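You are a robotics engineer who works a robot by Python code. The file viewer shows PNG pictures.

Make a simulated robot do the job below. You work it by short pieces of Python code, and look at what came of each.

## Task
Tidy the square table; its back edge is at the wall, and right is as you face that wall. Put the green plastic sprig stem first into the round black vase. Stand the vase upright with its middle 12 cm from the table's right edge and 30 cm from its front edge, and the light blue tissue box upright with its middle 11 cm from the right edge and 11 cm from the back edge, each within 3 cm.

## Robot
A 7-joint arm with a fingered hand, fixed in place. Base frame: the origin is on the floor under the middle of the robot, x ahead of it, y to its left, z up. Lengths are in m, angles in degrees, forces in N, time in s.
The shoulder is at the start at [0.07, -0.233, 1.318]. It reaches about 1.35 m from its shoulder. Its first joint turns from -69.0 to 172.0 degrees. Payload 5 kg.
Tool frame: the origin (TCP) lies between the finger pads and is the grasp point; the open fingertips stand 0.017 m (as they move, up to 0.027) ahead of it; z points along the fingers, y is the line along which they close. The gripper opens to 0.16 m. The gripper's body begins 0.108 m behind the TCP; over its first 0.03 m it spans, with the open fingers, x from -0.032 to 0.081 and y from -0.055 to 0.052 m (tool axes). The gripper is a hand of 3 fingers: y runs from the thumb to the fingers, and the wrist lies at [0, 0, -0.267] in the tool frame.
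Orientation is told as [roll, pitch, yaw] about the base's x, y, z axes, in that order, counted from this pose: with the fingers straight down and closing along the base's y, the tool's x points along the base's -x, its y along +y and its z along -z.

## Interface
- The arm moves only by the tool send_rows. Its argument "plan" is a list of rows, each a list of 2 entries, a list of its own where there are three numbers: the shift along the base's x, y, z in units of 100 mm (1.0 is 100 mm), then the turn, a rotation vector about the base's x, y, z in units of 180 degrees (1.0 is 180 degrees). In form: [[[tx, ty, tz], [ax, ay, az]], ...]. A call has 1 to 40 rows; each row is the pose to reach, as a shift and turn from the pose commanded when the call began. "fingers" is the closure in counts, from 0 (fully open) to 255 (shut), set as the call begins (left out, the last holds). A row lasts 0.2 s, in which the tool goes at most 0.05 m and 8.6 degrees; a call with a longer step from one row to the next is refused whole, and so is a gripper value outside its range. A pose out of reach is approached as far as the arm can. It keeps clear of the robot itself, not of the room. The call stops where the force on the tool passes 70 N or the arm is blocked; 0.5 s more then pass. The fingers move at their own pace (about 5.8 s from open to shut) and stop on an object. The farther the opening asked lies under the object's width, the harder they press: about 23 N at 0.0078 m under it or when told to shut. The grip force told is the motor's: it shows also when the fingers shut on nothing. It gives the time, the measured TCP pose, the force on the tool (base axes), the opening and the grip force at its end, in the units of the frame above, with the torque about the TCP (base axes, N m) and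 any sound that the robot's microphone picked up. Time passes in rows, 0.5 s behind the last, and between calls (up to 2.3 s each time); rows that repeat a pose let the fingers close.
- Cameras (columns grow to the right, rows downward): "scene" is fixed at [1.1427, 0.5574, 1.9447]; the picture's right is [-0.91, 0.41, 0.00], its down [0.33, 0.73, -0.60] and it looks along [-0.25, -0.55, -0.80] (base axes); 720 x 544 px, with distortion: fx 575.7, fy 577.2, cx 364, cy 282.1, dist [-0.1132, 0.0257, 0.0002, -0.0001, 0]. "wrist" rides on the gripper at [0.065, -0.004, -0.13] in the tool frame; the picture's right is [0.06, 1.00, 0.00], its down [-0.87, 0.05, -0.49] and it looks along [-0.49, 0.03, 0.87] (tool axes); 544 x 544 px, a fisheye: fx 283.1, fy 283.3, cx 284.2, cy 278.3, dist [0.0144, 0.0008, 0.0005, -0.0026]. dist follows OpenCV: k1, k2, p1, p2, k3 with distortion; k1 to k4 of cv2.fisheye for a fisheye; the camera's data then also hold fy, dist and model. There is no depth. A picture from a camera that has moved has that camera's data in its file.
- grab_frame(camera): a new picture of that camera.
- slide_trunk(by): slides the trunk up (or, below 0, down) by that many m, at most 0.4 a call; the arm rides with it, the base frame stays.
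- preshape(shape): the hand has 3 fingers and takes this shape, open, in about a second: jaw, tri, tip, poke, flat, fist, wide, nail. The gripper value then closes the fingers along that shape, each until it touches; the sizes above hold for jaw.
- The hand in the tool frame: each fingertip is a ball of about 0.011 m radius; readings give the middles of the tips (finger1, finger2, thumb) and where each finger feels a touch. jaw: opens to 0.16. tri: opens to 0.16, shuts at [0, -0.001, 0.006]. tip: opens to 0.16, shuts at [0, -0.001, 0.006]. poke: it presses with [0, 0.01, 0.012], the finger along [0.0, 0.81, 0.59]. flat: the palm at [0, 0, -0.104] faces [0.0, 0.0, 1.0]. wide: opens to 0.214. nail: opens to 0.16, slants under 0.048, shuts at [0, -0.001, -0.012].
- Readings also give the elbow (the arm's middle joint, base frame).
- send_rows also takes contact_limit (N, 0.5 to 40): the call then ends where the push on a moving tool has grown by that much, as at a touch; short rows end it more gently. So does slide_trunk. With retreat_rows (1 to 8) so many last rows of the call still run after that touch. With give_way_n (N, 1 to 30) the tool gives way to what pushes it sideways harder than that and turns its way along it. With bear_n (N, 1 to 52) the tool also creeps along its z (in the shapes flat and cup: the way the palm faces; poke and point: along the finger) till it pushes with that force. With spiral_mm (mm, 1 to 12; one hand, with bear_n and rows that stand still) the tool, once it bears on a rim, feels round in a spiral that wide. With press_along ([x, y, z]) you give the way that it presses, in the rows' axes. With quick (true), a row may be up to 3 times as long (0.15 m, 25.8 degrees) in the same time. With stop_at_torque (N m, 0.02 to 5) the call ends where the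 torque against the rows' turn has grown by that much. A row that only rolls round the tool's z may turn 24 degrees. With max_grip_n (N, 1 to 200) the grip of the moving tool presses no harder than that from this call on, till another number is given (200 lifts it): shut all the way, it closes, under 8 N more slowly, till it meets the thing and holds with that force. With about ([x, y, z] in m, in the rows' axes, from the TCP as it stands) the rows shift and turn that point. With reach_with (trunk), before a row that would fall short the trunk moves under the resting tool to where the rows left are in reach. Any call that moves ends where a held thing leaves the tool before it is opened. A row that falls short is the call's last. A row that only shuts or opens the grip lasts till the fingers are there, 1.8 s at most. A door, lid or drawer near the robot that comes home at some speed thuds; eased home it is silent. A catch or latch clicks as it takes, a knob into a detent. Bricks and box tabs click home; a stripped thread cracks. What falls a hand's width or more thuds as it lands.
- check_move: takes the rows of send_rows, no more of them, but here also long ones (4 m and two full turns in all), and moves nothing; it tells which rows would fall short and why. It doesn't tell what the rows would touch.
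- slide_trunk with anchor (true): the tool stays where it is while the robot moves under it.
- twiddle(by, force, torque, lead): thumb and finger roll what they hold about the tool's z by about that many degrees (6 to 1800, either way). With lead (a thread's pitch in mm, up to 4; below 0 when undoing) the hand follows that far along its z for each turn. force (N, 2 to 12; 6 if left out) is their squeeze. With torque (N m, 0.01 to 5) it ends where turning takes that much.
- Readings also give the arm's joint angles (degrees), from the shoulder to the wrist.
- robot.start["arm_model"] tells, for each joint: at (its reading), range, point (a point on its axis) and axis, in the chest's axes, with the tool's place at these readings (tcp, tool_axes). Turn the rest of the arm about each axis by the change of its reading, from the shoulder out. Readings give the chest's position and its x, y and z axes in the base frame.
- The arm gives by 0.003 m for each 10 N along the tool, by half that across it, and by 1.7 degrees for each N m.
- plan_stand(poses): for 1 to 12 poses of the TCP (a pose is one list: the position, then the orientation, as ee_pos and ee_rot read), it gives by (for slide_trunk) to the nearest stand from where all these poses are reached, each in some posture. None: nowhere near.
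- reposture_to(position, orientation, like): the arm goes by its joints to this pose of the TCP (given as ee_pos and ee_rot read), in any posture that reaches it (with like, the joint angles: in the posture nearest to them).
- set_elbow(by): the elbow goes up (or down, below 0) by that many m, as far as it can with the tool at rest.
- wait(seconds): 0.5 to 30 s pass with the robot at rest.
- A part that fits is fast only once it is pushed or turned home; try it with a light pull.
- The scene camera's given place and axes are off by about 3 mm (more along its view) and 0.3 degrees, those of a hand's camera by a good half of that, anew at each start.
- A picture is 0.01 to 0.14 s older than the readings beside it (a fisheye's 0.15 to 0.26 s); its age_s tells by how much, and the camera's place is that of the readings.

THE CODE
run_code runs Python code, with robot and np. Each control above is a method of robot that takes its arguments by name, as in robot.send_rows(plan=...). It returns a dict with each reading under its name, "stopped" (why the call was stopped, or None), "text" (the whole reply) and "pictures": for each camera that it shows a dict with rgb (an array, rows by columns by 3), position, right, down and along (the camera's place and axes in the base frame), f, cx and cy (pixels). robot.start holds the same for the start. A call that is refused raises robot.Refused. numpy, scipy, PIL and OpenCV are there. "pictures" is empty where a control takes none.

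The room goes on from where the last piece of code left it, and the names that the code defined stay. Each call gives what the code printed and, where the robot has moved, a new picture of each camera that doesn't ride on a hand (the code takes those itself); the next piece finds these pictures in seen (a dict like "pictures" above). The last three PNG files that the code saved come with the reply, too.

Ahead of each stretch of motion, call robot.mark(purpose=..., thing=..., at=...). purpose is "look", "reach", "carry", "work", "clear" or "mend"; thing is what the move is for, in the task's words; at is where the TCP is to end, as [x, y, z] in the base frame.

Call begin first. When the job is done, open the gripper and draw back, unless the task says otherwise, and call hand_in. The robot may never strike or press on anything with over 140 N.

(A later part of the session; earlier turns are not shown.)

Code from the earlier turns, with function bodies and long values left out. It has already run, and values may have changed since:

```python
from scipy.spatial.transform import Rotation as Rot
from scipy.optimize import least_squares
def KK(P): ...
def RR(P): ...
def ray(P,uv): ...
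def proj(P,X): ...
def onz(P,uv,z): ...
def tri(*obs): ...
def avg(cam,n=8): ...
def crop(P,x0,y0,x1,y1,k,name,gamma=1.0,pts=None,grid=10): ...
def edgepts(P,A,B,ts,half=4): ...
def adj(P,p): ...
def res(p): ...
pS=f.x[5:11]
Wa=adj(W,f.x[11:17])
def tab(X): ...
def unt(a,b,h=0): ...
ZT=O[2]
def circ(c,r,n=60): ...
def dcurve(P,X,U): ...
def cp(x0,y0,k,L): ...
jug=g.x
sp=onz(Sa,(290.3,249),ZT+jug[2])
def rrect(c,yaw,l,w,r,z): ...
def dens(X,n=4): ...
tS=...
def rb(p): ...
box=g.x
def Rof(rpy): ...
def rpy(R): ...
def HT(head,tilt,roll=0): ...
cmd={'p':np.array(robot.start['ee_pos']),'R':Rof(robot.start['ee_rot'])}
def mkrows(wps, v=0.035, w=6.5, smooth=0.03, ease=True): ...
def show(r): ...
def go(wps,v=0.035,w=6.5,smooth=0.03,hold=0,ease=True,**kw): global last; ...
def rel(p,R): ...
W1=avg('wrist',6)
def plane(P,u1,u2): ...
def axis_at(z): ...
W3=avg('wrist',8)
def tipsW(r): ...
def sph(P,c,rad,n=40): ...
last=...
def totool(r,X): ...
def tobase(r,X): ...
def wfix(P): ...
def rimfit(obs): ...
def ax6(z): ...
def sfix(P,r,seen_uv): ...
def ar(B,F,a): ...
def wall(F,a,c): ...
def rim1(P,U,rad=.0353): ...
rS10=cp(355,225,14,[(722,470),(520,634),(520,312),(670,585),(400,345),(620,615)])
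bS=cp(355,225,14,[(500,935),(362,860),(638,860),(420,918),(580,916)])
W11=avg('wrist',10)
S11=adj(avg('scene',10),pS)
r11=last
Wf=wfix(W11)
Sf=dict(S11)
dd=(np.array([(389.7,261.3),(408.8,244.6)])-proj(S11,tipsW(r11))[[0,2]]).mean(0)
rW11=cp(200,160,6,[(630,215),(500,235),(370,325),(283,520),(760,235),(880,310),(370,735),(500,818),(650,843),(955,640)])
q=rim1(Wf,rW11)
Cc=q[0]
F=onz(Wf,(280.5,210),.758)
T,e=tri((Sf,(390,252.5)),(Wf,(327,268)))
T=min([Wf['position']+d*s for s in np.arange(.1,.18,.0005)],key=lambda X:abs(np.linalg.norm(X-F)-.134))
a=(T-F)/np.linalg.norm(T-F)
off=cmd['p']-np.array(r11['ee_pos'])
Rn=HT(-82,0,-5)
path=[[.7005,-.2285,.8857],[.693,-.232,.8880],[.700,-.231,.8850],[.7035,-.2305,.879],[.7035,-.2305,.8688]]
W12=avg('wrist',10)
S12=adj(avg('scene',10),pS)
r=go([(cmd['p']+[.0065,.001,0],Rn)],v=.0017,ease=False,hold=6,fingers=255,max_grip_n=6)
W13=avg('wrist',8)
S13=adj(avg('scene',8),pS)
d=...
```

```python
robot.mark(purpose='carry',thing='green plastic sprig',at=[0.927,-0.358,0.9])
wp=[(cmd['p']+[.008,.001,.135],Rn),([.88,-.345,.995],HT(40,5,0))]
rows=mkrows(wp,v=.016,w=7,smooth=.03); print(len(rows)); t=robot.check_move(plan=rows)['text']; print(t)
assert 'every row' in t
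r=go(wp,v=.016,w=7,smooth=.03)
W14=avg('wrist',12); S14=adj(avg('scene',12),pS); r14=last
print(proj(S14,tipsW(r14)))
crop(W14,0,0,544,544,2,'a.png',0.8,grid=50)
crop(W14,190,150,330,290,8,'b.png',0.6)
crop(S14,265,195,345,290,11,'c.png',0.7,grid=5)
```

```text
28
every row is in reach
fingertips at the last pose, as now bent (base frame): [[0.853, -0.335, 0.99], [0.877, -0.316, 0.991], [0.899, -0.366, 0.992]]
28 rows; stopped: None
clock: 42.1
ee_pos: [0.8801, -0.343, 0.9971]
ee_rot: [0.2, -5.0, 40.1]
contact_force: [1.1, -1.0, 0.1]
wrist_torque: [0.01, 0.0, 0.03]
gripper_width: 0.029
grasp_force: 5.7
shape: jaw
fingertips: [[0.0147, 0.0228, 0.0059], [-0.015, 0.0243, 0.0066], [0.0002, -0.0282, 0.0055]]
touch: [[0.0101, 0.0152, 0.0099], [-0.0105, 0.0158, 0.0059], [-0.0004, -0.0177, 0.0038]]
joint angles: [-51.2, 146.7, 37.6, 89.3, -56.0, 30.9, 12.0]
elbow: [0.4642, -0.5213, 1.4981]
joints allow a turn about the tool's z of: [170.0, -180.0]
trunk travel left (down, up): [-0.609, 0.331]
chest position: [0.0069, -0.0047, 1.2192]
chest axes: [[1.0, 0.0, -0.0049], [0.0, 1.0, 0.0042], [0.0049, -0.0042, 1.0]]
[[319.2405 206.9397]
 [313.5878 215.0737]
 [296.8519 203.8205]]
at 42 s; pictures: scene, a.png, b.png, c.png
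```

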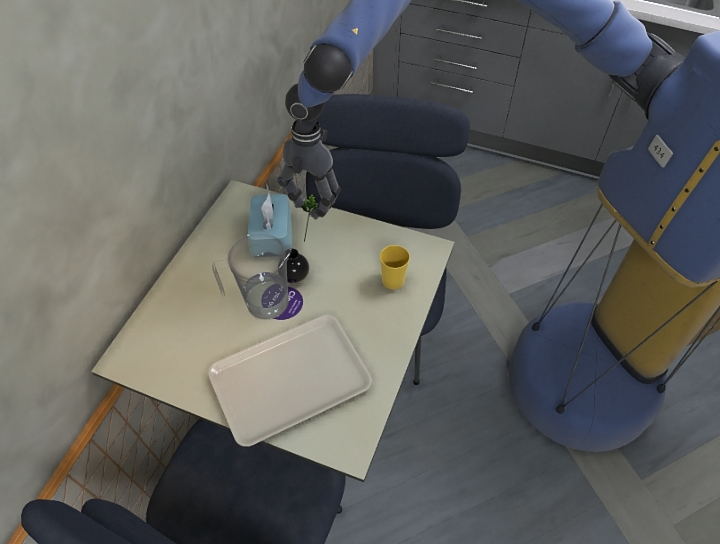

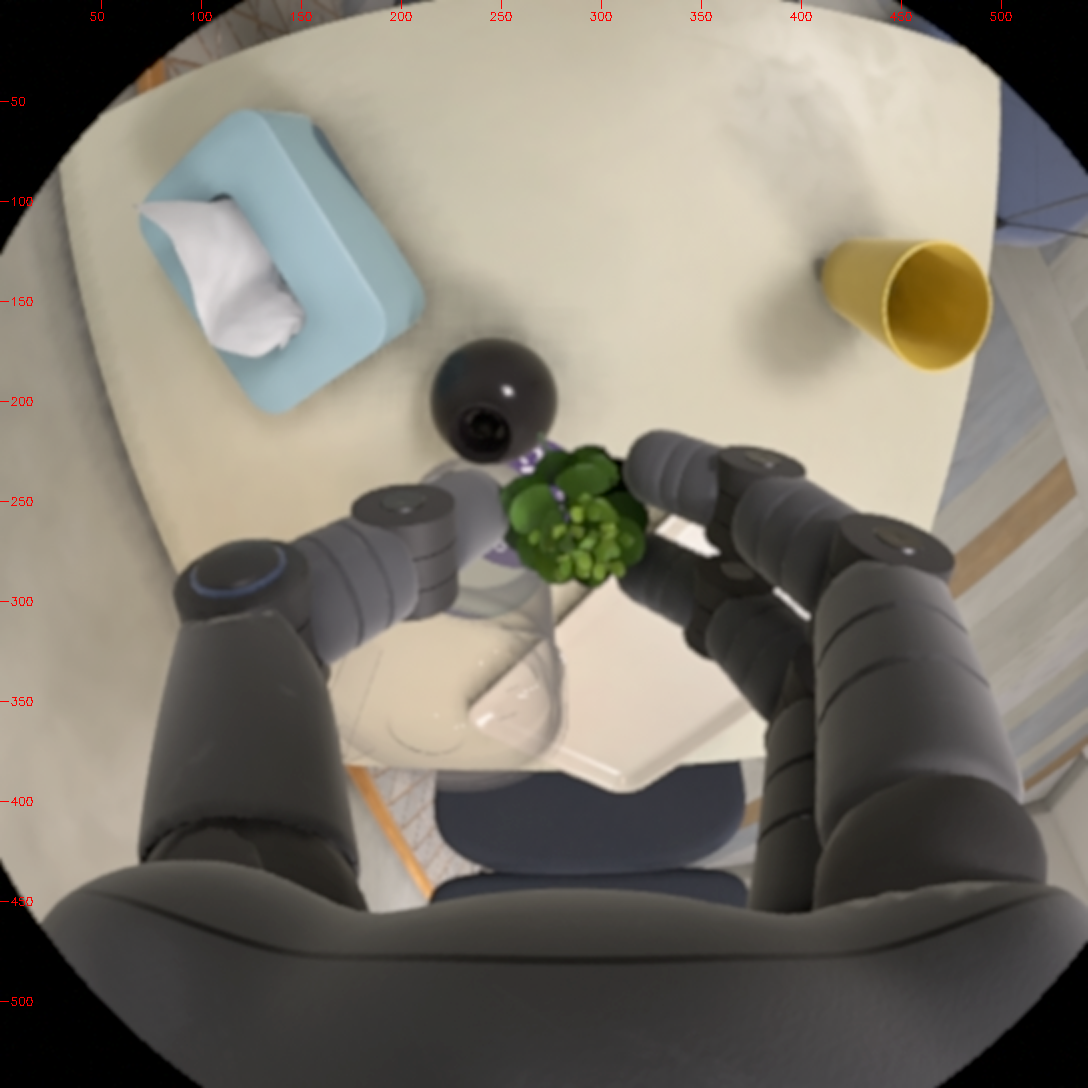

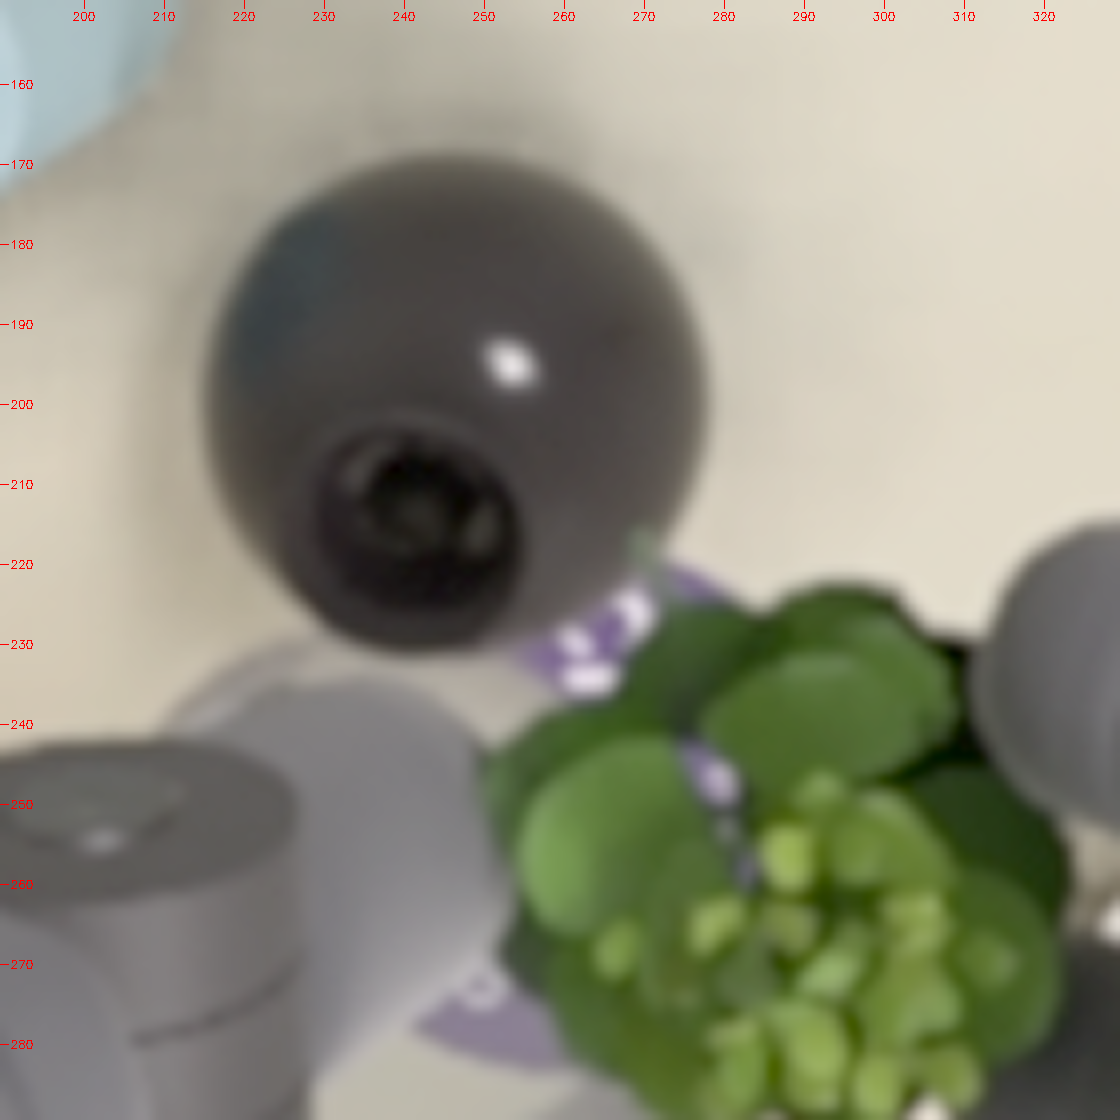

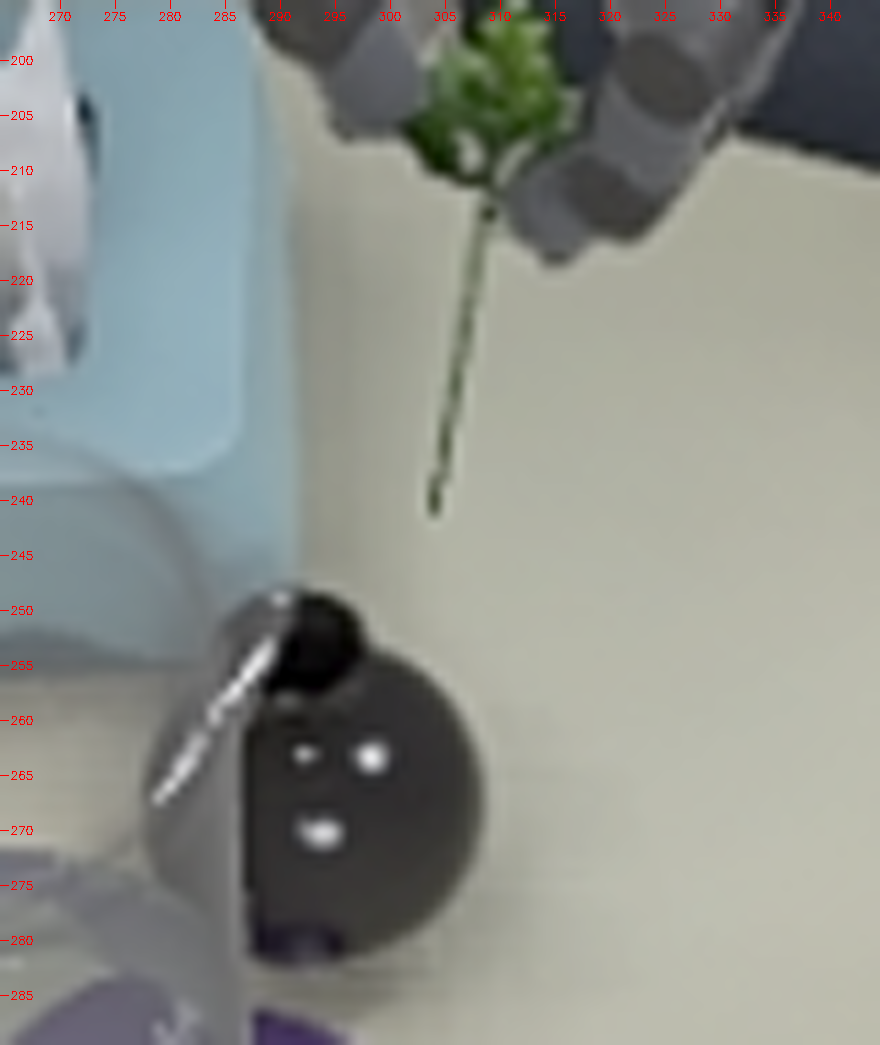

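```python
def sfix2(P,r,idx,seen_uv):
    T=tipsW(r)[idx]; d=(np.array(seen_uv)-np.atleast_2d(proj(P,T))).mean(0); R=RR(P); z=(T.mean(0)-P['position'])@R[:,2]
    Q=dict(P); Q['position']=P['position']-(R[:,0]*d[0]+R[:,1]*d[1])*z/P['f']; print('shift px',d); return Q
Sf=sfix2(S14,r14,[1,2],[(314.6,214),(298.3,202.8)]); Wf=wfix(W14)
for SS in (S14,Sf):
    tip,e=tri((SS,(304,241.2)),(Wf,(269.7,216.5))); print('tip',tip,e,totool(r14,tip))
    M,e=tri((SS,(291.3,253.4)),(Wf,(241,216.3))); print('mouth',M,e,15/283*np.linalg.norm(M-Wf['position']),M-tip)
    V,e=tri((SS,(293,267.2)),(Wf,(246.5,199.3))); print('ball',V,e,np.sin(31.2/283)*np.linalg.norm(V-Wf['position']))
print(tri((Wf,(241,216.3)),(wfix(W3),(53,286.3))),tri((Wf,(246.5,199.3)),(wfix(W3),(75.7,260.5))))
print('spout',tri((Sf,(290.3,249)),(wfix(W1),(138,271.5))))
crop(Wf,130,200,330,420,5,'a.png',1.3,pts=np.vstack([circ([*jug[:2],ZT+jug[2]],jug[3]),circ([*jug[:2],ZT],jug[4]),sph(Wf,sp,.003)]))
crop(W3,0,250,140,480,5,'b.png',1.3,pts=np.vstack([circ([*jug[:2],ZT+jug[2]],jug[3]),circ([*jug[:2],ZT],jug[4]),sph(W3,sp,.003)]))
crop(W1,90,210,200,370,6,'c.png',1.3,pts=np.vstack([circ([*jug[:2],ZT+jug[2]],jug[3]),circ([*jug[:2],ZT],jug[4]),sph(W1,sp,.003)]))
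```

```text
shift px [ 1.2302 -1.0471]
tip [ 0.9011 -0.3407  0.8864] [array([-0.7, -0.1]), array([ 1.8, -0.7])] [-0.0079 -0.0122  0.1118]
mouth [ 0.9348 -0.3526  0.8444] [array([-0.9, -0.2]), array([ 2. , -0.7])] 0.015877381252586698 [ 0.0337 -0.0119 -0.042 ]
ball [ 0.9357 -0.3535  0.7884] [array([-0.7, -0.2]), array([ 1.5, -0.6])] 0.03872073456223677
tip [ 0.9032 -0.3405  0.8836] [array([-0.2, -0. ]), array([ 0.5, -0.2])] [-0.0093 -0.0134  0.1147]
mouth [ 0.937  -0.3526  0.8413] [array([-0.5, -0.1]), array([ 1. , -0.4])] 0.016069002347265087 [ 0.0339 -0.0121 -0.0423]
ball [ 0.9379 -0.3536  0.7852] [array([-0.3, -0.1]), array([ 0.6, -0.2])] 0.03912628123401102
(array([ 0.9393, -0.3527,  0.8384]), [array([-0., -0.]), array([0., 0.])]) (array([ 0.9399, -0.3532,  0.7821]), [array([0.1, 0.4]), array([-0.1, -0.4])])
spout (array([ 0.9453, -0.3213,  0.8976]), [array([-0.7, -0.5]), array([ 1.4, -0.2])])
at 42 s; pictures: a.png, b.png, c.png
```

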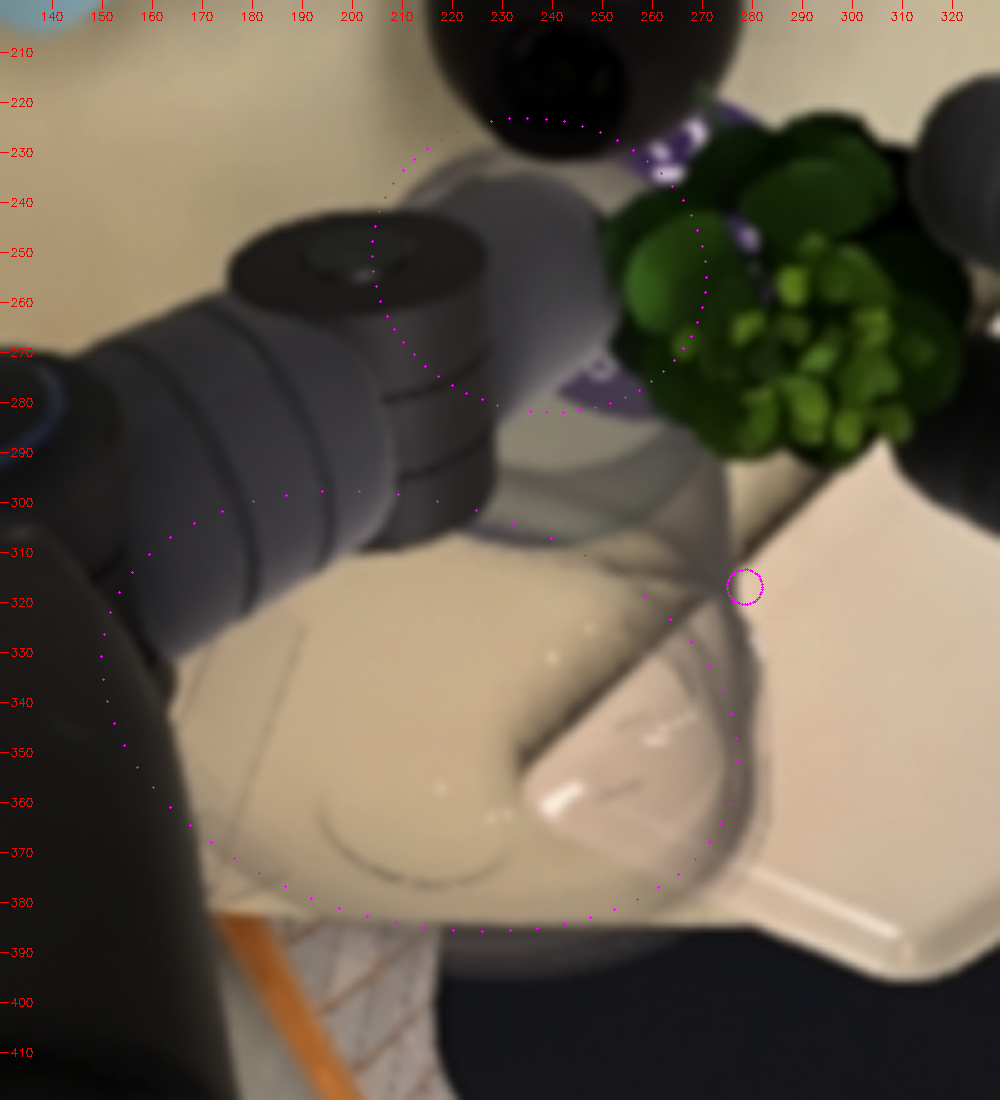

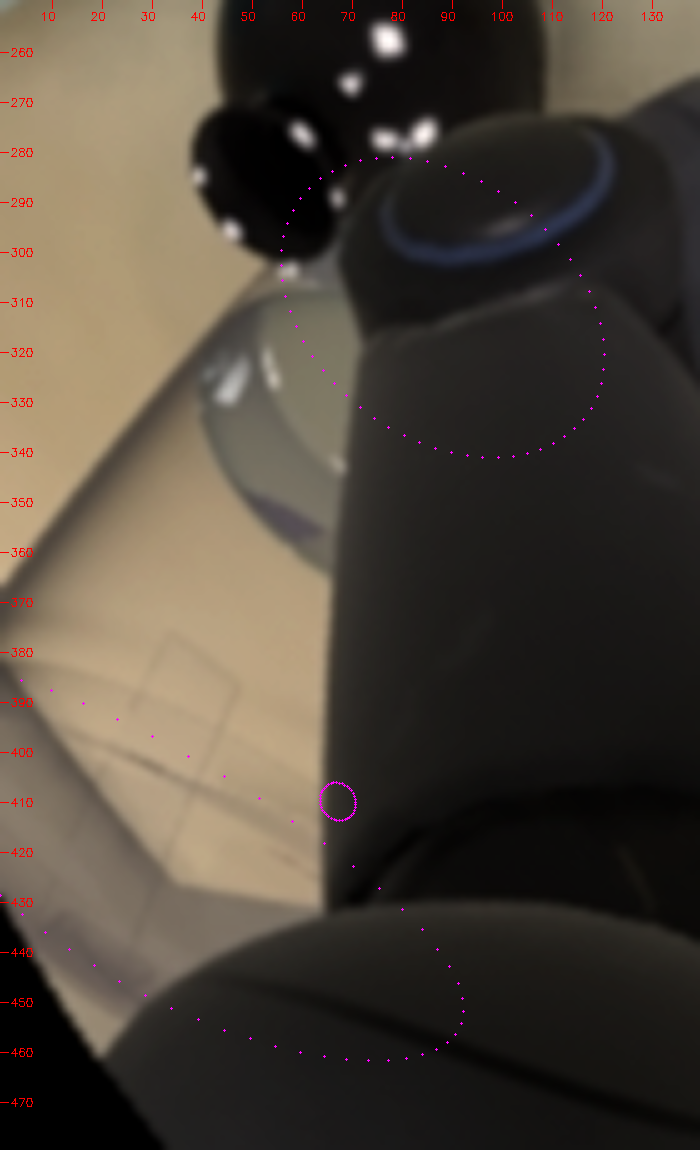

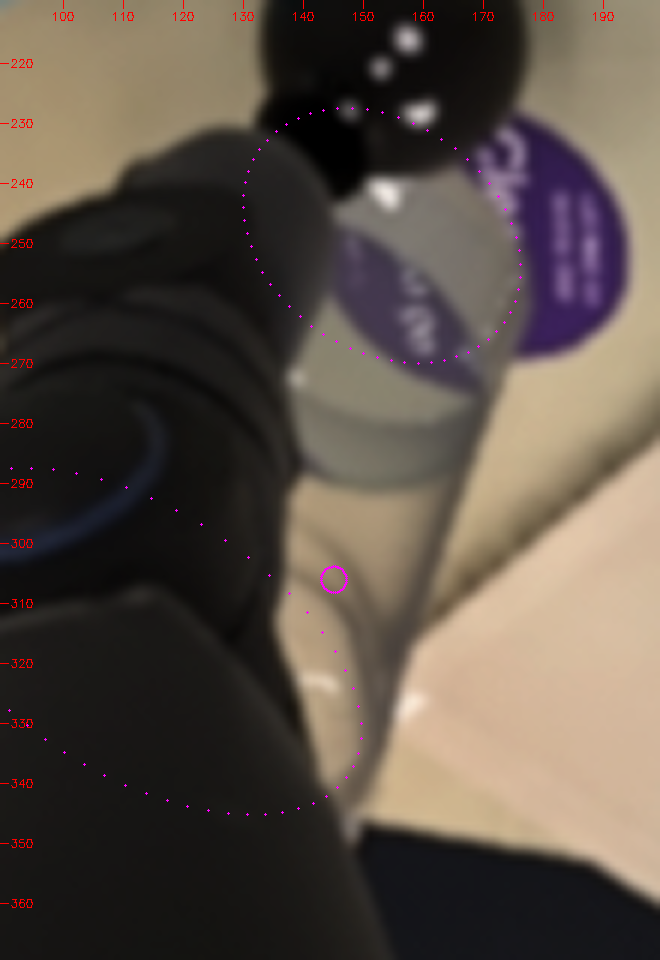

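```python
tipT=totool(r14,tip); headT=np.array([0,-.001,.006])
cmd['p']=np.array(r14['ee_pos']); cmd['R']=Rof(r14['ee_rot'])
Ri=HT(40,3,3); ax=Ri@(tipT-headT); ax/=np.linalg.norm(ax); print(ax)
N=M-[0,0,.008]   # narrowest part of the neck
pre=N-ax*.018-Ri@tipT; fin=N+ax*.070-Ri@tipT; print(pre,fin)
t=robot.check_move(plan=[rel(pre,Ri),rel(fin,Ri)])['text']; print(t); assert 'every row' in t
r=go([(pre,Ri)],v=.012)
W15=avg('wrist',12); S15=adj(avg('scene',12),pS); r15=last
crop(W15,225,170,315,250,12,'a.png',0.5,grid=5)
crop(S15,278,215,318,270,18,'b.png',0.55,grid=5)
print(proj(wfix(W15),[N,M,tobase(r15,tipT)]))
```

```text
[ 0.1436  0.0411 -0.9888]
[ 0.918  -0.3576  0.9657] [ 0.9306 -0.354   0.8787]
would fall short: row 2 (row 2: joint 1, 2 at its end (1 is at the shoulder); short by 0.023 m and 0.0 degrees; another posture of the arm reaches the last pose; with reach_with the robot looks for a place from which the rows are in reach)
fingertips at the last pose, as now bent (base frame): [[0.905, -0.347, 0.873], [0.927, -0.327, 0.874], [0.949, -0.377, 0.872]]
Traceback (most recent call last):
  File "code33", line 7, in <module>
    t=robot.check_move(plan=[rel(pre,Ri),rel(fin,Ri)])['text']; print(t); assert 'every row' in t
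                                                                                 ^^^^^^^^^^^^^^^^
AssertionError
at 42 s; pictures: scene
```

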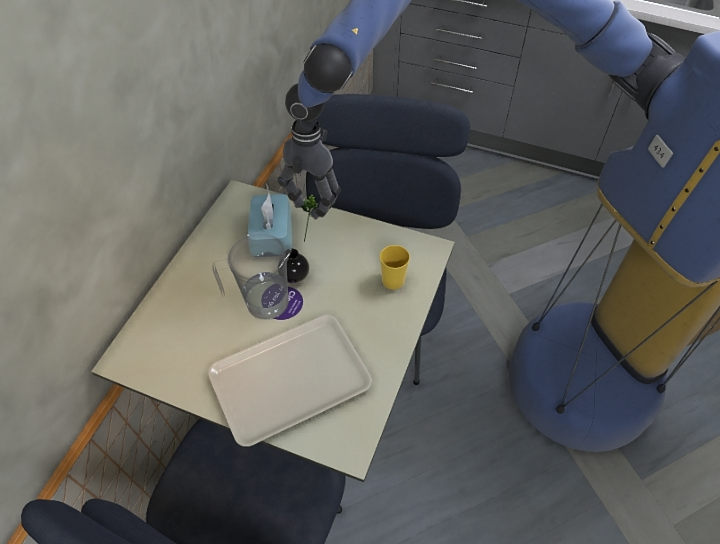

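```python
AM=robot.start['arm_model']; q_at=np.array(AM['at']); rng=np.array(AM['range'])
def fk(q,chest,axes):
    Rm=np.eye(3); t=np.zeros(3); pts=[]
    for i in range(7):
        p=np.array(AM['point'][i]); pts.append(Rm@p+t); a=np.array(AM['axis'][i]); Ri_=Rot.from_rotvec(a/np.linalg.norm(a)*np.radians(q[i]-q_at[i])).as_matrix()
        t=Rm@(p-Ri_@p)+t; Rm=Rm@Ri_
    A=np.array(axes).T
    return chest+A@(Rm@np.array(AM['tcp'])+t),A@Rm@np.array(AM['tool_axes']).T,chest+np.array(pts)@A.T
ch=np.array(last['chest position']); cax=last['chest axes']; qn=np.array(last['joint angles'])
p,R,_=fk(qn,ch,cax); print(p,rpy(R))
def ik(p,R,dz):
    c=ch+[0,0,dz]
    def f(q):
        a,b,_=fk(q,c,cax); m=np.minimum(q-rng[:,0],rng[:,1]-q)
        return np.r_[(a-p)*1000,np.degrees(Rot.from_matrix(b@R.T).as_rotvec())*10,np.maximum(0,20-m)*.05]
    s=least_squares(f,np.clip(qn,rng[:,0]+.1,rng[:,1]-.1),bounds=(rng[:,0],rng[:,1])); return np.round(s.x),round(np.linalg.norm(s.fun[:6]),1),round(np.minimum(s.x-rng[:,0],rng[:,1]-s.x).min(),1)
poses={'now':(cmd['p'],cmd['R']),'fin':(fin,Ri),'vase':([.936,-.353,.79],HT(30,40)),'vase2':([.79,-.412,.79],HT(30,40)),'box':([.942,-.517,.80],HT(69,0)),'box2':([.985,-.62,.80],HT(55,0)),'box2r':([.985,-.62,.80],HT(55,0,-8))}
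for dz in (0,-.1,-.15,-.2,-.25,-.3):
    print(dz,{k:ik(np.array(v[0]),v[1],dz)[1:] for k,v in poses.items()})
for k,v in poses.items(): print(k,ik(np.array(v[0]),v[1],-.25))
```

```text
[ 0.879  -0.3376  1.001 ] [-0.0542 -4.8592 40.1743]
0 {'now': (np.float64(0.0), np.float64(4.1)), 'fin': (np.float64(7.8), np.float64(0.0)), 'vase': (np.float64(0.0), np.float64(2.0)), 'vase2': (np.float64(0.0), np.float64(14.0)), 'box': (np.float64(22.7), np.float64(0.0)), 'box2': (np.float64(56.1), np.float64(0.0)), 'box2r': (np.float64(30.2), np.float64(0.0))}
-0.1 {'now': (np.float64(0.0), np.float64(1.9)), 'fin': (np.float64(0.0), np.float64(0.0)), 'vase': (np.float64(0.0), np.float64(10.2)), 'vase2': (np.float64(0.0), np.float64(20.0)), 'box': (np.float64(0.0), np.float64(0.3)), 'box2': (np.float64(27.1), np.float64(0.0)), 'box2r': (np.float64(0.0), np.float64(0.5))}
-0.15 {'now': (np.float64(0.0), np.float64(0.1)), 'fin': (np.float64(0.0), np.float64(0.0)), 'vase': (np.float64(0.0), np.float64(13.6)), 'vase2': (np.float64(0.0), np.float64(20.0)), 'box': (np.float64(0.0), np.float64(0.7)), 'box2': (np.float64(22.1), np.float64(0.0)), 'box2r': (np.float64(0.0), np.float64(0.8))}
-0.2 {'now': (np.float64(0.0), np.float64(0.0)), 'fin': (np.float64(0.0), np.float64(0.0)), 'vase': (np.float64(0.0), np.float64(16.4)), 'vase2': (np.float64(0.0), np.float64(20.0)), 'box': (np.float64(0.0), np.float64(0.0)), 'box2': (np.float64(22.4), np.float64(0.0)), 'box2r': (np.float64(0.0), np.float64(0.6))}
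-0.25 {'now': (np.float64(12.8), np.float64(0.0)), 'fin': (np.float64(14.0), np.float64(0.0)), 'vase': (np.float64(0.0), np.float64(17.9)), 'vase2': (np.float64(0.0), np.float64(23.7)), 'box': (np.float64(0.0), np.float64(0.0)), 'box2': (np.float64(26.9), np.float64(0.0)), 'box2r': (np.float64(0.0), np.float64(0.0))}
-0.3 {'now': (np.float64(35.5), np.float64(0.0)), 'fin': (np.float64(31.1), np.float64(0.0)), 'vase': (np.float64(0.0), np.float64(19.2)), 'vase2': (np.float64(0.0), np.float64(28.6)), 'box': (np.float64(3.9), np.float64(0.0)), 'box2': (np.float64(39.2), np.float64(0.0)), 'box2r': (np.float64(0.1), np.float64(0.0))}
now (array([-45., 147.,  52.,  76., -84.,  38.,  -6.]), np.float64(12.8), np.float64(0.0))
fin (array([-57., 147.,  57.,  69., -84.,  33.,  -9.]), np.float64(14.0), np.float64(0.0))
vase (array([-48., 129.,  37., 101., -28.,   9.,  23.]), np.float64(0.0), np.float64(17.9))
vase2 (array([-42., 108.,  44., 116., -45.,   3.,  15.]), np.float64(0.0), np.float64(23.7))
box (array([-59., 147.,  40.,  60., -76.,  38., -49.]), np.float64(0.0), np.float64(0.0))
box2 (array([-66., 147.,  45.,  40., -84.,  37., -53.]), np.float64(26.9), np.float64(0.0))
box2r (array([-60., 147.,  34.,  51., -69.,  37., -40.]), np.float64(0.0), np.float64(0.0))
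at 42 s; pictures: none, as the robot has not moved
```

```python
for tl,rl in [(5,0),(6,-1)]:
    Ri=HT(40,tl,rl); ax=Ri@(tipT-headT); ax/=np.linalg.norm(ax); pre=N-ax*.018-Ri@tipT; fin=N+ax*.068-Ri@tipT
    print(tl,rl,[(dz,ik(pre,Ri,dz)[1:],ik(fin,Ri,dz)[1:]) for dz in (-.08,-.12,-.15)])
r=robot.slide_trunk(by=-0.12,anchor=True); last=r; show(r)
cmd['p']=np.array(r['ee_pos']); cmd['R']=Rof(r['ee_rot'])
for tl,rl in [(3,3),(5,0),(6,-1)]:
    Ri=HT(40,tl,rl); ax=Ri@(tipT-headT); ax/=np.linalg.norm(ax); pre=N-ax*.018-Ri@tipT; fin=N+ax*.068-Ri@tipT
    print(tl,rl,ax,robot.check_move(plan=[rel(pre,Ri),rel(fin,Ri)])['text'])
```

```text
5 0 [(-0.08, (np.float64(0.0), np.float64(1.2)), (np.float64(0.0), np.float64(0.5))), (-0.12, (np.float64(0.0), np.float64(0.1)), (np.float64(0.0), np.float64(0.5))), (-0.15, (np.float64(0.0), np.float64(0.0)), (np.float64(0.0), np.float64(0.0)))]
6 -1 [(-0.08, (np.float64(0.0), np.float64(2.5)), (np.float64(0.0), np.float64(1.3))), (-0.12, (np.float64(0.0), np.float64(1.4)), (np.float64(0.0), np.float64(1.6))), (-0.15, (np.float64(0.0), np.float64(0.4)), (np.float64(0.0), np.float64(1.0)))]
clock: 44.6
ee_pos: [0.8795, -0.3445, 0.9976]
ee_rot: [0.2, -5.1, 40.1]
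contact_force: [1.1, 0.5, 0.1]
wrist_torque: [0.03, 0.01, 0.02]
gripper_width: 0.029
grasp_force: 5.5
shape: jaw
fingertips: [[0.0147, 0.0228, 0.0059], [-0.015, 0.0243, 0.0066], [0.0002, -0.0282, 0.0055]]
touch: [[0.0106, 0.0161, 0.0085], [-0.0109, 0.0166, 0.0057], [-0.0002, -0.0173, 0.0032]]
joint angles: [-47.0, 146.6, 44.5, 84.2, -69.3, 35.9, 4.8]
elbow: [0.4429, -0.5221, 1.4074]
trunk travel left (down, up): [-0.489, 0.451]
chest position: [0.0051, -0.0048, 1.0975]
chest axes: [[1.0, 0.0, -0.0047], [0.0, 1.0, 0.0042], [0.0047, -0.0042, 1.0]]
3 3 [ 0.1436  0.0411 -0.9888] every row is in reach
fingertips at the last pose, as now bent (base frame): [[0.905, -0.346, 0.874], [0.927, -0.325, 0.875], [0.949, -0.375, 0.873]]
5 0 [ 0.2031  0.0232 -0.9789] every row is in reach
fingertips at the last pose, as now bent (base frame): [[0.902, -0.345, 0.872], [0.925, -0.325, 0.874], [0.947, -0.374, 0.874]]
6 -1 [ 0.2271  0.0208 -0.9736] every row is in reach
fingertips at the last pose, as now bent (base frame): [[0.902, -0.345, 0.871], [0.924, -0.325, 0.873], [0.946, -0.374, 0.875]]
at 45 s; pictures: scene
```

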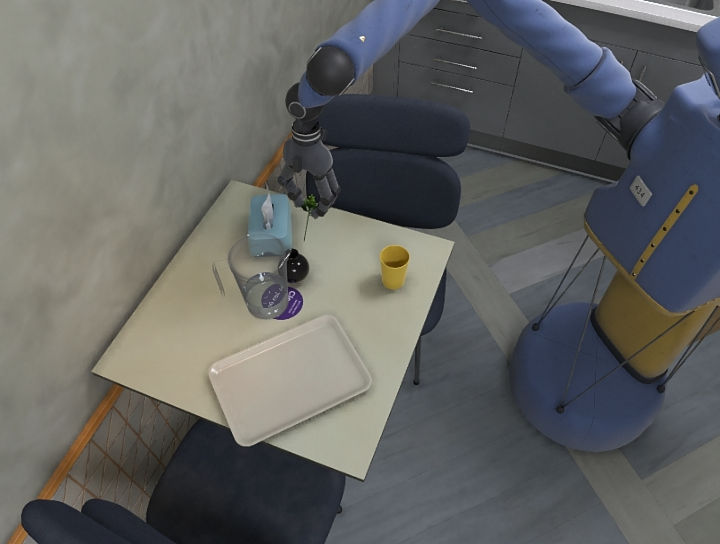

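```python
Ri=HT(40,4,1.5); ax=Ri@(tipT-headT); ax/=np.linalg.norm(ax); pre=N-ax*.018-Ri@tipT
r=go([(pre,Ri)],v=.012)
W15=avg('wrist',12); S15=adj(avg('scene',16),pS); r15=last
crop(W15,225,175,315,255,12,'a.png',0.5,grid=5)
crop(S15,278,215,318,270,18,'b.png',0.55,grid=5)
print(proj(wfix(W15),[N,M,tobase(r15,tipT)]))
print(proj(Sf,[N,M,tobase(r15,tipT)]))
```

```text
7 rows; stopped: None
clock: 46.3
ee_pos: [0.9139, -0.3568, 0.9643]
ee_rot: [1.5, -3.8, 40.5]
contact_force: [0.3, 0.3, -1.4]
wrist_torque: [-0.01, 0.0, -0.01]
gripper_width: 0.0293
grasp_force: 5.8
shape: jaw
fingertips: [[0.0154, 0.0237, 0.0054], [-0.015, 0.0243, 0.0066], [-0.0001, -0.0272, 0.0038]]
touch: [[0.0096, 0.0163, 0.0102], [-0.011, 0.0167, 0.0072], [0.0003, -0.0171, 0.0041]]
joint angles: [-55.8, 146.4, 52.6, 75.4, -76.7, 32.6, -3.1]
elbow: [0.4846, -0.5189, 1.3525]
joints allow a turn about the tool's z of: [170.0, -170.0]
trunk travel left (down, up): [-0.489, 0.451]
chest position: [0.0053, -0.0046, 1.0982]
chest axes: [[1.0, 0.0, -0.0052], [0.0, 1.0, 0.0042], [0.0052, -0.0042, 1.0]]
[[269.5787 210.1712]
 [269.37   213.0659]
 [270.9376 212.9819]]
[[291.1727 255.3322]
 [290.8395 253.2831]
 [291.669  250.2335]]
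at 46 s; pictures: scene, a.png, b.png
```

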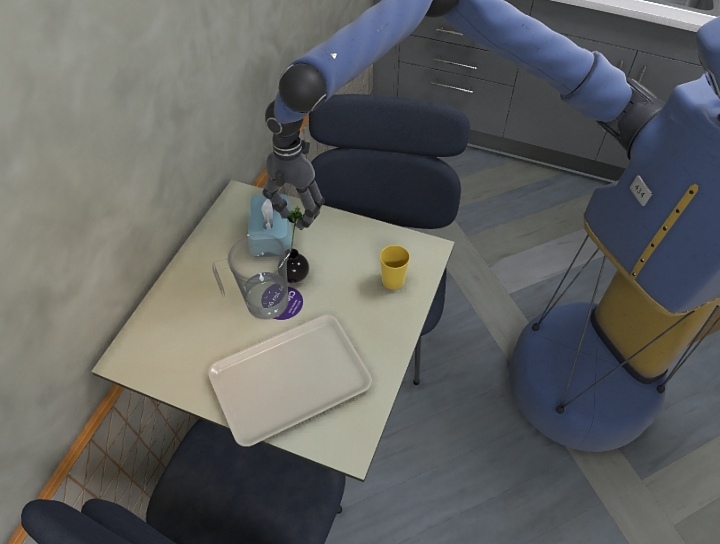

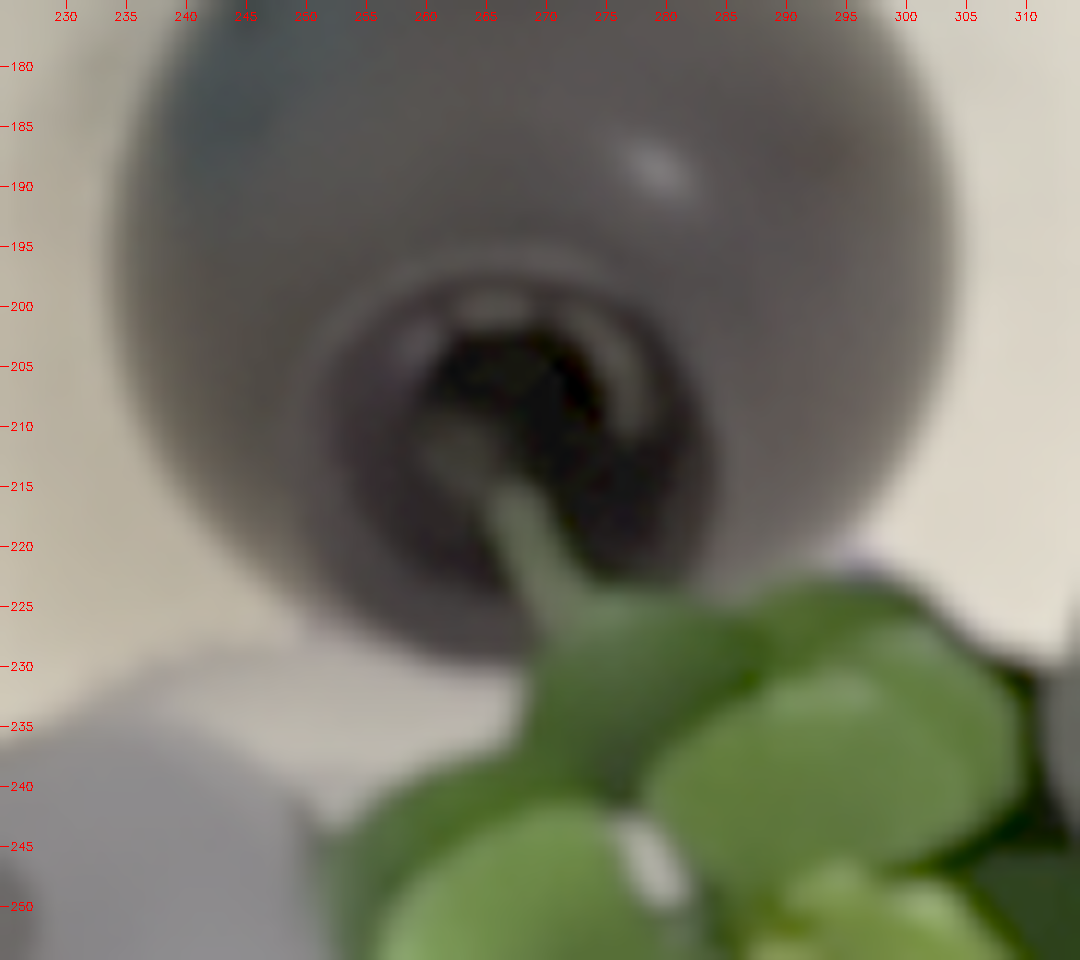

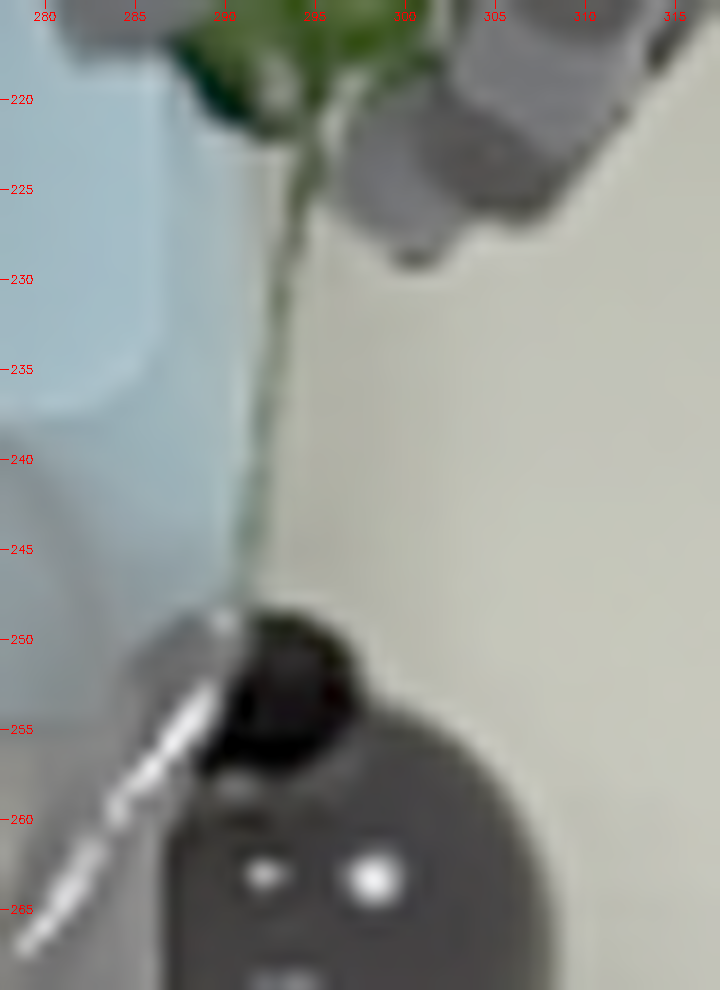

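```python
Wf=wfix(W15)
hd=tobase(r15,headT); Ls=np.linalg.norm(tipT-headT); d=ray(Wf,(267.3,215.8))
tip2=min([Wf['position']+d*s for s in np.arange(.2,.3,.0003)],key=lambda X:abs(np.linalg.norm(X-hd)-Ls))
M2=onz(Wf,(267,213.8),M[2]); print(tip2,M2,proj(Sf,[tip2,M2]), tri((Sf,(291.3,253.4)),(Wf,(267,213.8))))
ax=(tip2-hd)/Ls; N2=M2-[0,0,.010]
s=(N2[2]-tip2[2])/ax[2]; err=N2-(tip2+ax*s); print('ax',ax,'s',s,'err',err)
assert np.linalg.norm(err)<.006
p0=cmd['p'].copy()
wp=[(p0+err+ax*.008,Ri),(p0+err+ax*(s+.066),Ri)]
t=robot.check_move(plan=mkrows(wp,v=.005,smooth=.003))['text']; print(t); assert 'every row' in t
r=go(wp,v=.005,smooth=.003,contact_limit=2.5)
W16=avg('wrist',8); S16=adj(avg('scene',12),pS); r16=last
crop(W16,130,130,430,430,3,'a.png',0.6,grid=20)
crop(S16,255,205,335,295,11,'b.png',0.55,grid=5)
```

```text
[ 0.9375 -0.3544  0.8508] [ 0.9391 -0.3538  0.8413] [[290.0236 250.3905]
 [289.9195 253.2329]] (array([ 0.9375, -0.353 ,  0.841 ]), [array([-0.7, -0.1]), array([ 1.7, -0.8])])
ax [ 0.2072  0.0252 -0.979 ] s 0.019891444598611783 err [-0.0025  0.0002  0.    ]
every row is in reach
fingertips at the last pose, as now bent (base frame): [[0.903, -0.345, 0.874], [0.926, -0.326, 0.875], [0.948, -0.374, 0.875]]
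20 rows; stopped: None
clock: 50.8
ee_pos: [0.9306, -0.3538, 0.88]
ee_rot: [1.3, -4.1, 40.4]
contact_force: [0.9, -0.2, -0.4]
wrist_torque: [0.04, -0.01, -0.03]
gripper_width: 0.0292
grasp_force: 6.1
shape: jaw
fingertips: [[0.0148, 0.0233, 0.0059], [-0.015, 0.0243, 0.0066], [-0.0001, -0.0272, 0.0038]]
touch: [[0.0097, 0.017, 0.0096], [-0.0115, 0.0158, 0.0067], [0.0006, -0.0172, 0.0043]]
joint angles: [-60.9, 146.4, 51.3, 75.8, -70.4, 29.5, -0.5]
elbow: [0.5072, -0.5186, 1.3111]
joints allow a turn about the tool's z of: [170.0, -170.0]
trunk travel left (down, up): [-0.489, 0.451]
chest position: [0.0053, -0.0046, 1.0981]
chest axes: [[1.0, 0.0, -0.0052], [0.0, 1.0, 0.0041], [0.0052, -0.0041, 1.0]]
at 51 s; pictures: scene, a.png, b.png
```

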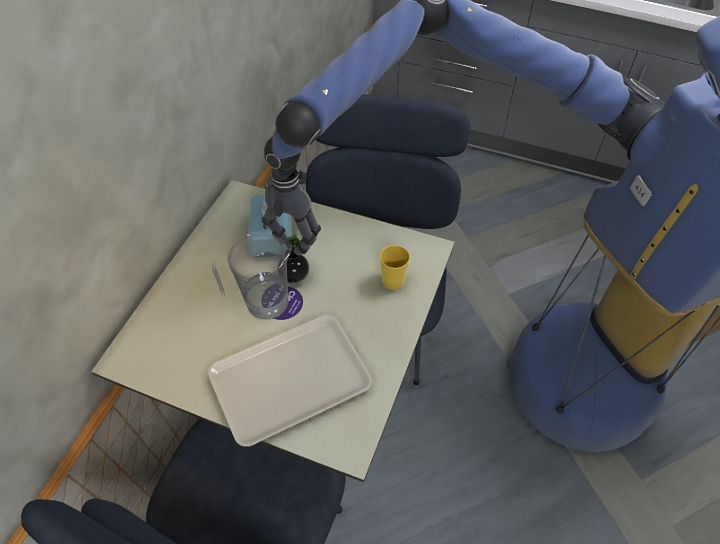

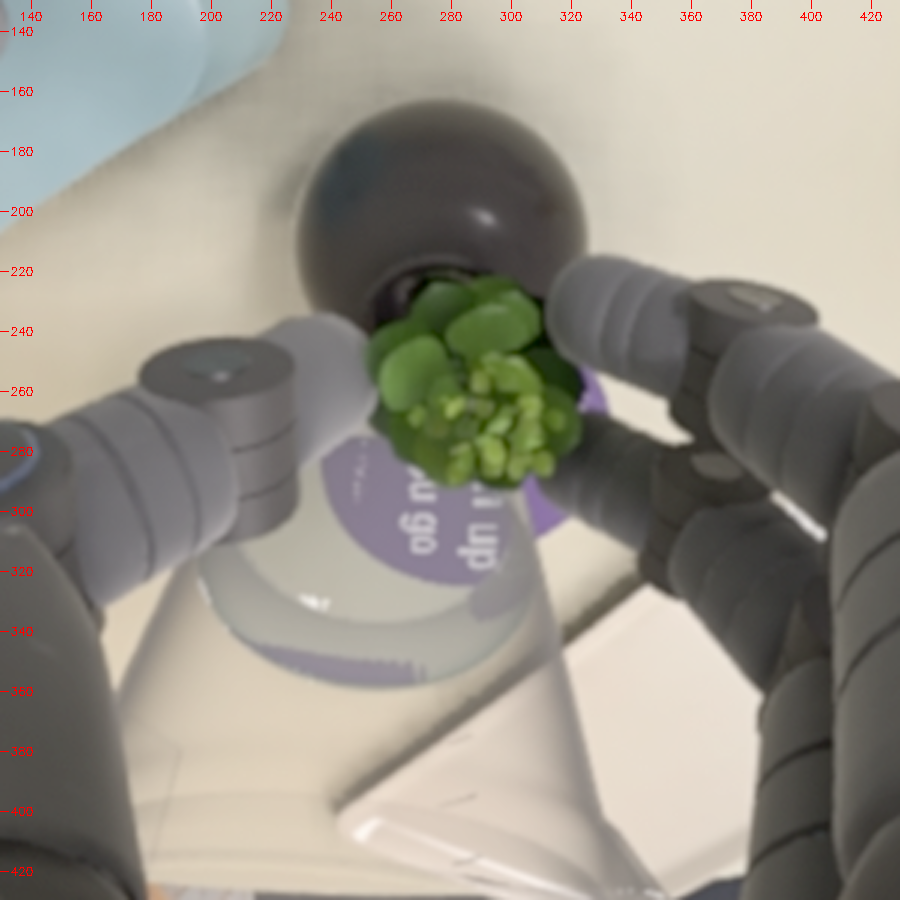

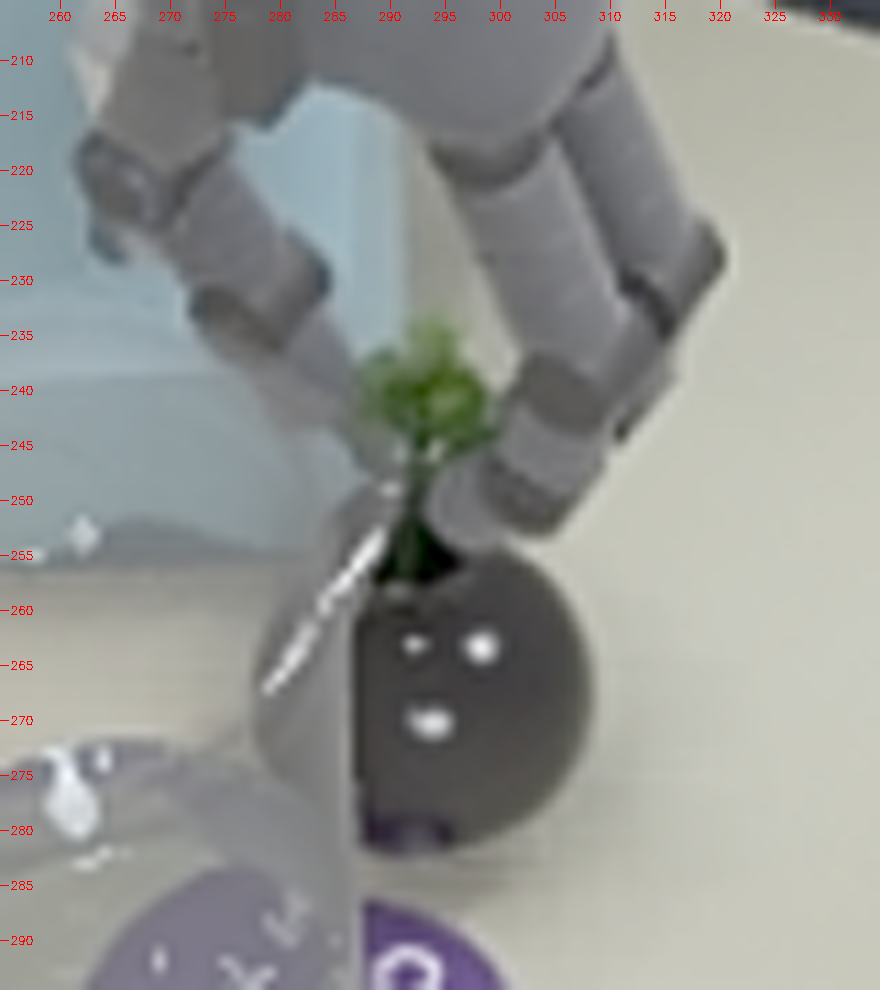

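```python
def onx(P,r,uv,x):
    o=totool(r,P['position']); d=ray(P,uv)@Rof(r['ee_rot']); return o+d*(x-o[0])/d[0]
Wf=wfix(W14)
for nm,L_ in {'0.16':[(112,250),(94,290),(467,246),(489,285)],'0.06':[(179,251),(100,289),(410,236),(472,279)],'0.03':[(201,251),(119,284),(380,232),(448,272)]}.items():
    print(nm,[onx(Wf,r14,u,x) for u,x in zip(L_,(.014,.016,.027,.029))])
# refit box and jug with the near wrist view
tW14=np.array([(245,110),(190,155),(145,205),(185,300),(240,385),(275,413),(330,382),(380,340),(375,285),(320,200),(280,135)])/2-.25
bW14=np.array([(425,298),(380,215),(315,120)])/2-.25
tW1=np.array([(140,213),(105,240),(78,272),(165,426),(205,408),(230,380),(200,315),(165,245)])/2-.25
bW1=np.array([(205,200),(245,285),(274,350)])/2-.25
W1f=wfix(W1)
Sm=dict(S14); Sm['position']=S14['position']-RR(S14)[:,0]*1.4*.0024
def rb(p):
    T=rrect(p[:2],p[2],p[3],p[4],.015,ZT+p[5]); B=rrect(p[:2],p[2],p[3]+p[6],p[4]+p[6],.015,ZT)
    return np.r_[dcurve(Sm,T,tS),dcurve(Sm,B,bS),dcurve(Wf,T,tW14),dcurve(Wf,B,bW14),dcurve(W1f,T,tW1),dcurve(W1f,B,bW1)]
g=least_squares(rb,box,loss='soft_l1'); box=g.x; print('box',box,np.degrees(box[2]),g.cost,tab([*box[:2],ZT]))
rimj=cp(190,160,5,[(190,480),(215,420),(290,375),(350,368),(420,390),(465,440),(215,545),(270,590)])
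botj=cp(190,160,5,[(370,796),(320,780),(430,785),(470,752),(490,705),(292,745)])
rj14=[(230,395),(260,389),(277,373),(283,352),(190,388)][:4]; bj14=[(211,239),(220,232),(228,229)]
rj16=cp(130,130,3,[(170,803),(290,792),(400,802),(500,822)])
g=least_squares(lambda p:np.r_[dcurve(Sm,circ([p[0],p[1],ZT+p[2]],p[3]),rimj),dcurve(Sm,circ([p[0],p[1],ZT],p[4]),botj),dcurve(Wf,circ([p[0],p[1],ZT+p[2]],p[3]),rj14),dcurve(Wf,circ([p[0],p[1],ZT],p[4]),bj14)],jug); jug=g.x; print('jug',jug,g.cost)
sp=onz(Sm,(290.3,249),ZT+jug[2]); print('spout',sp)
print('vase',tri((Sm,(293,267.2)),(wfix(W16),(276.8,210))),tri((Sm,(293,267.2)),(wfix(W15),(269,195))))
print('tissue top',tri((Sm,(266,183)),(Wf,(69,103)),(Wa,(270,438))),tri((Wf,(110,172)),(Wa,(308,440))))
p=box
pts=np.vstack([dens(rrect(p[:2],p[2],p[3],p[4],.015,ZT+p[5])),dens(rrect(p[:2],p[2],p[3]+p[6],p[4]+p[6],.015,ZT)),circ([*jug[:2],ZT+jug[2]],jug[3]),circ([*jug[:2],ZT],jug[4]),sph(Wf,sp,.003)])
crop(Wf,50,40,330,420,3,'a.png',1,pts,grid=50); crop(wfix(W16),0,0,544,544,2,'b.png',1,pts,grid=50)
```

```text
0.16 [array([ 0.014 , -0.0846, -0.0194]), array([ 0.016 , -0.0697, -0.0571]), array([ 0.027 ,  0.0845, -0.0198]), array([ 0.029 ,  0.0655, -0.0615])]
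0.06 [array([ 0.014 , -0.0495, -0.0182]), array([ 0.016 , -0.0675, -0.0561]), array([ 0.027 ,  0.0539, -0.0156]), array([ 0.029 ,  0.0599, -0.058 ])]
0.03 [array([ 0.014 , -0.0394, -0.0173]), array([ 0.016 , -0.0615, -0.052 ]), array([ 0.027 ,  0.0393, -0.0145]), array([ 0.029 ,  0.0517, -0.0542])]
box [ 0.9489 -0.5131  1.2505  0.1577  0.104   0.0776  0.0026] 71.64592917792802 546.2610967580885 [0.1622 0.4842 0.    ]
jug [ 1.0289 -0.2991  0.1938  0.067   0.049 ] 14.04271704658248
spout [ 0.9528 -0.2827  0.9447]
vase (array([ 0.9374, -0.3546,  0.7874]), [array([-0.1, -0. ]), array([ 0.4, -0.2])]) (array([ 0.9371, -0.3548,  0.7871]), [array([-0.1, -0. ]), array([ 0.1, -0.1])])
tissue top (array([ 0.9286, -0.5588,  0.897 ]), [array([-0.7,  1.6]), array([-1.3, -5.8]), array([1., 1.])]) (array([ 0.9653, -0.4805,  0.8821]), [array([ 5.8, -0.1]), array([-2. ,  1.6])])
at 51 s; pictures: a.png, b.png
```

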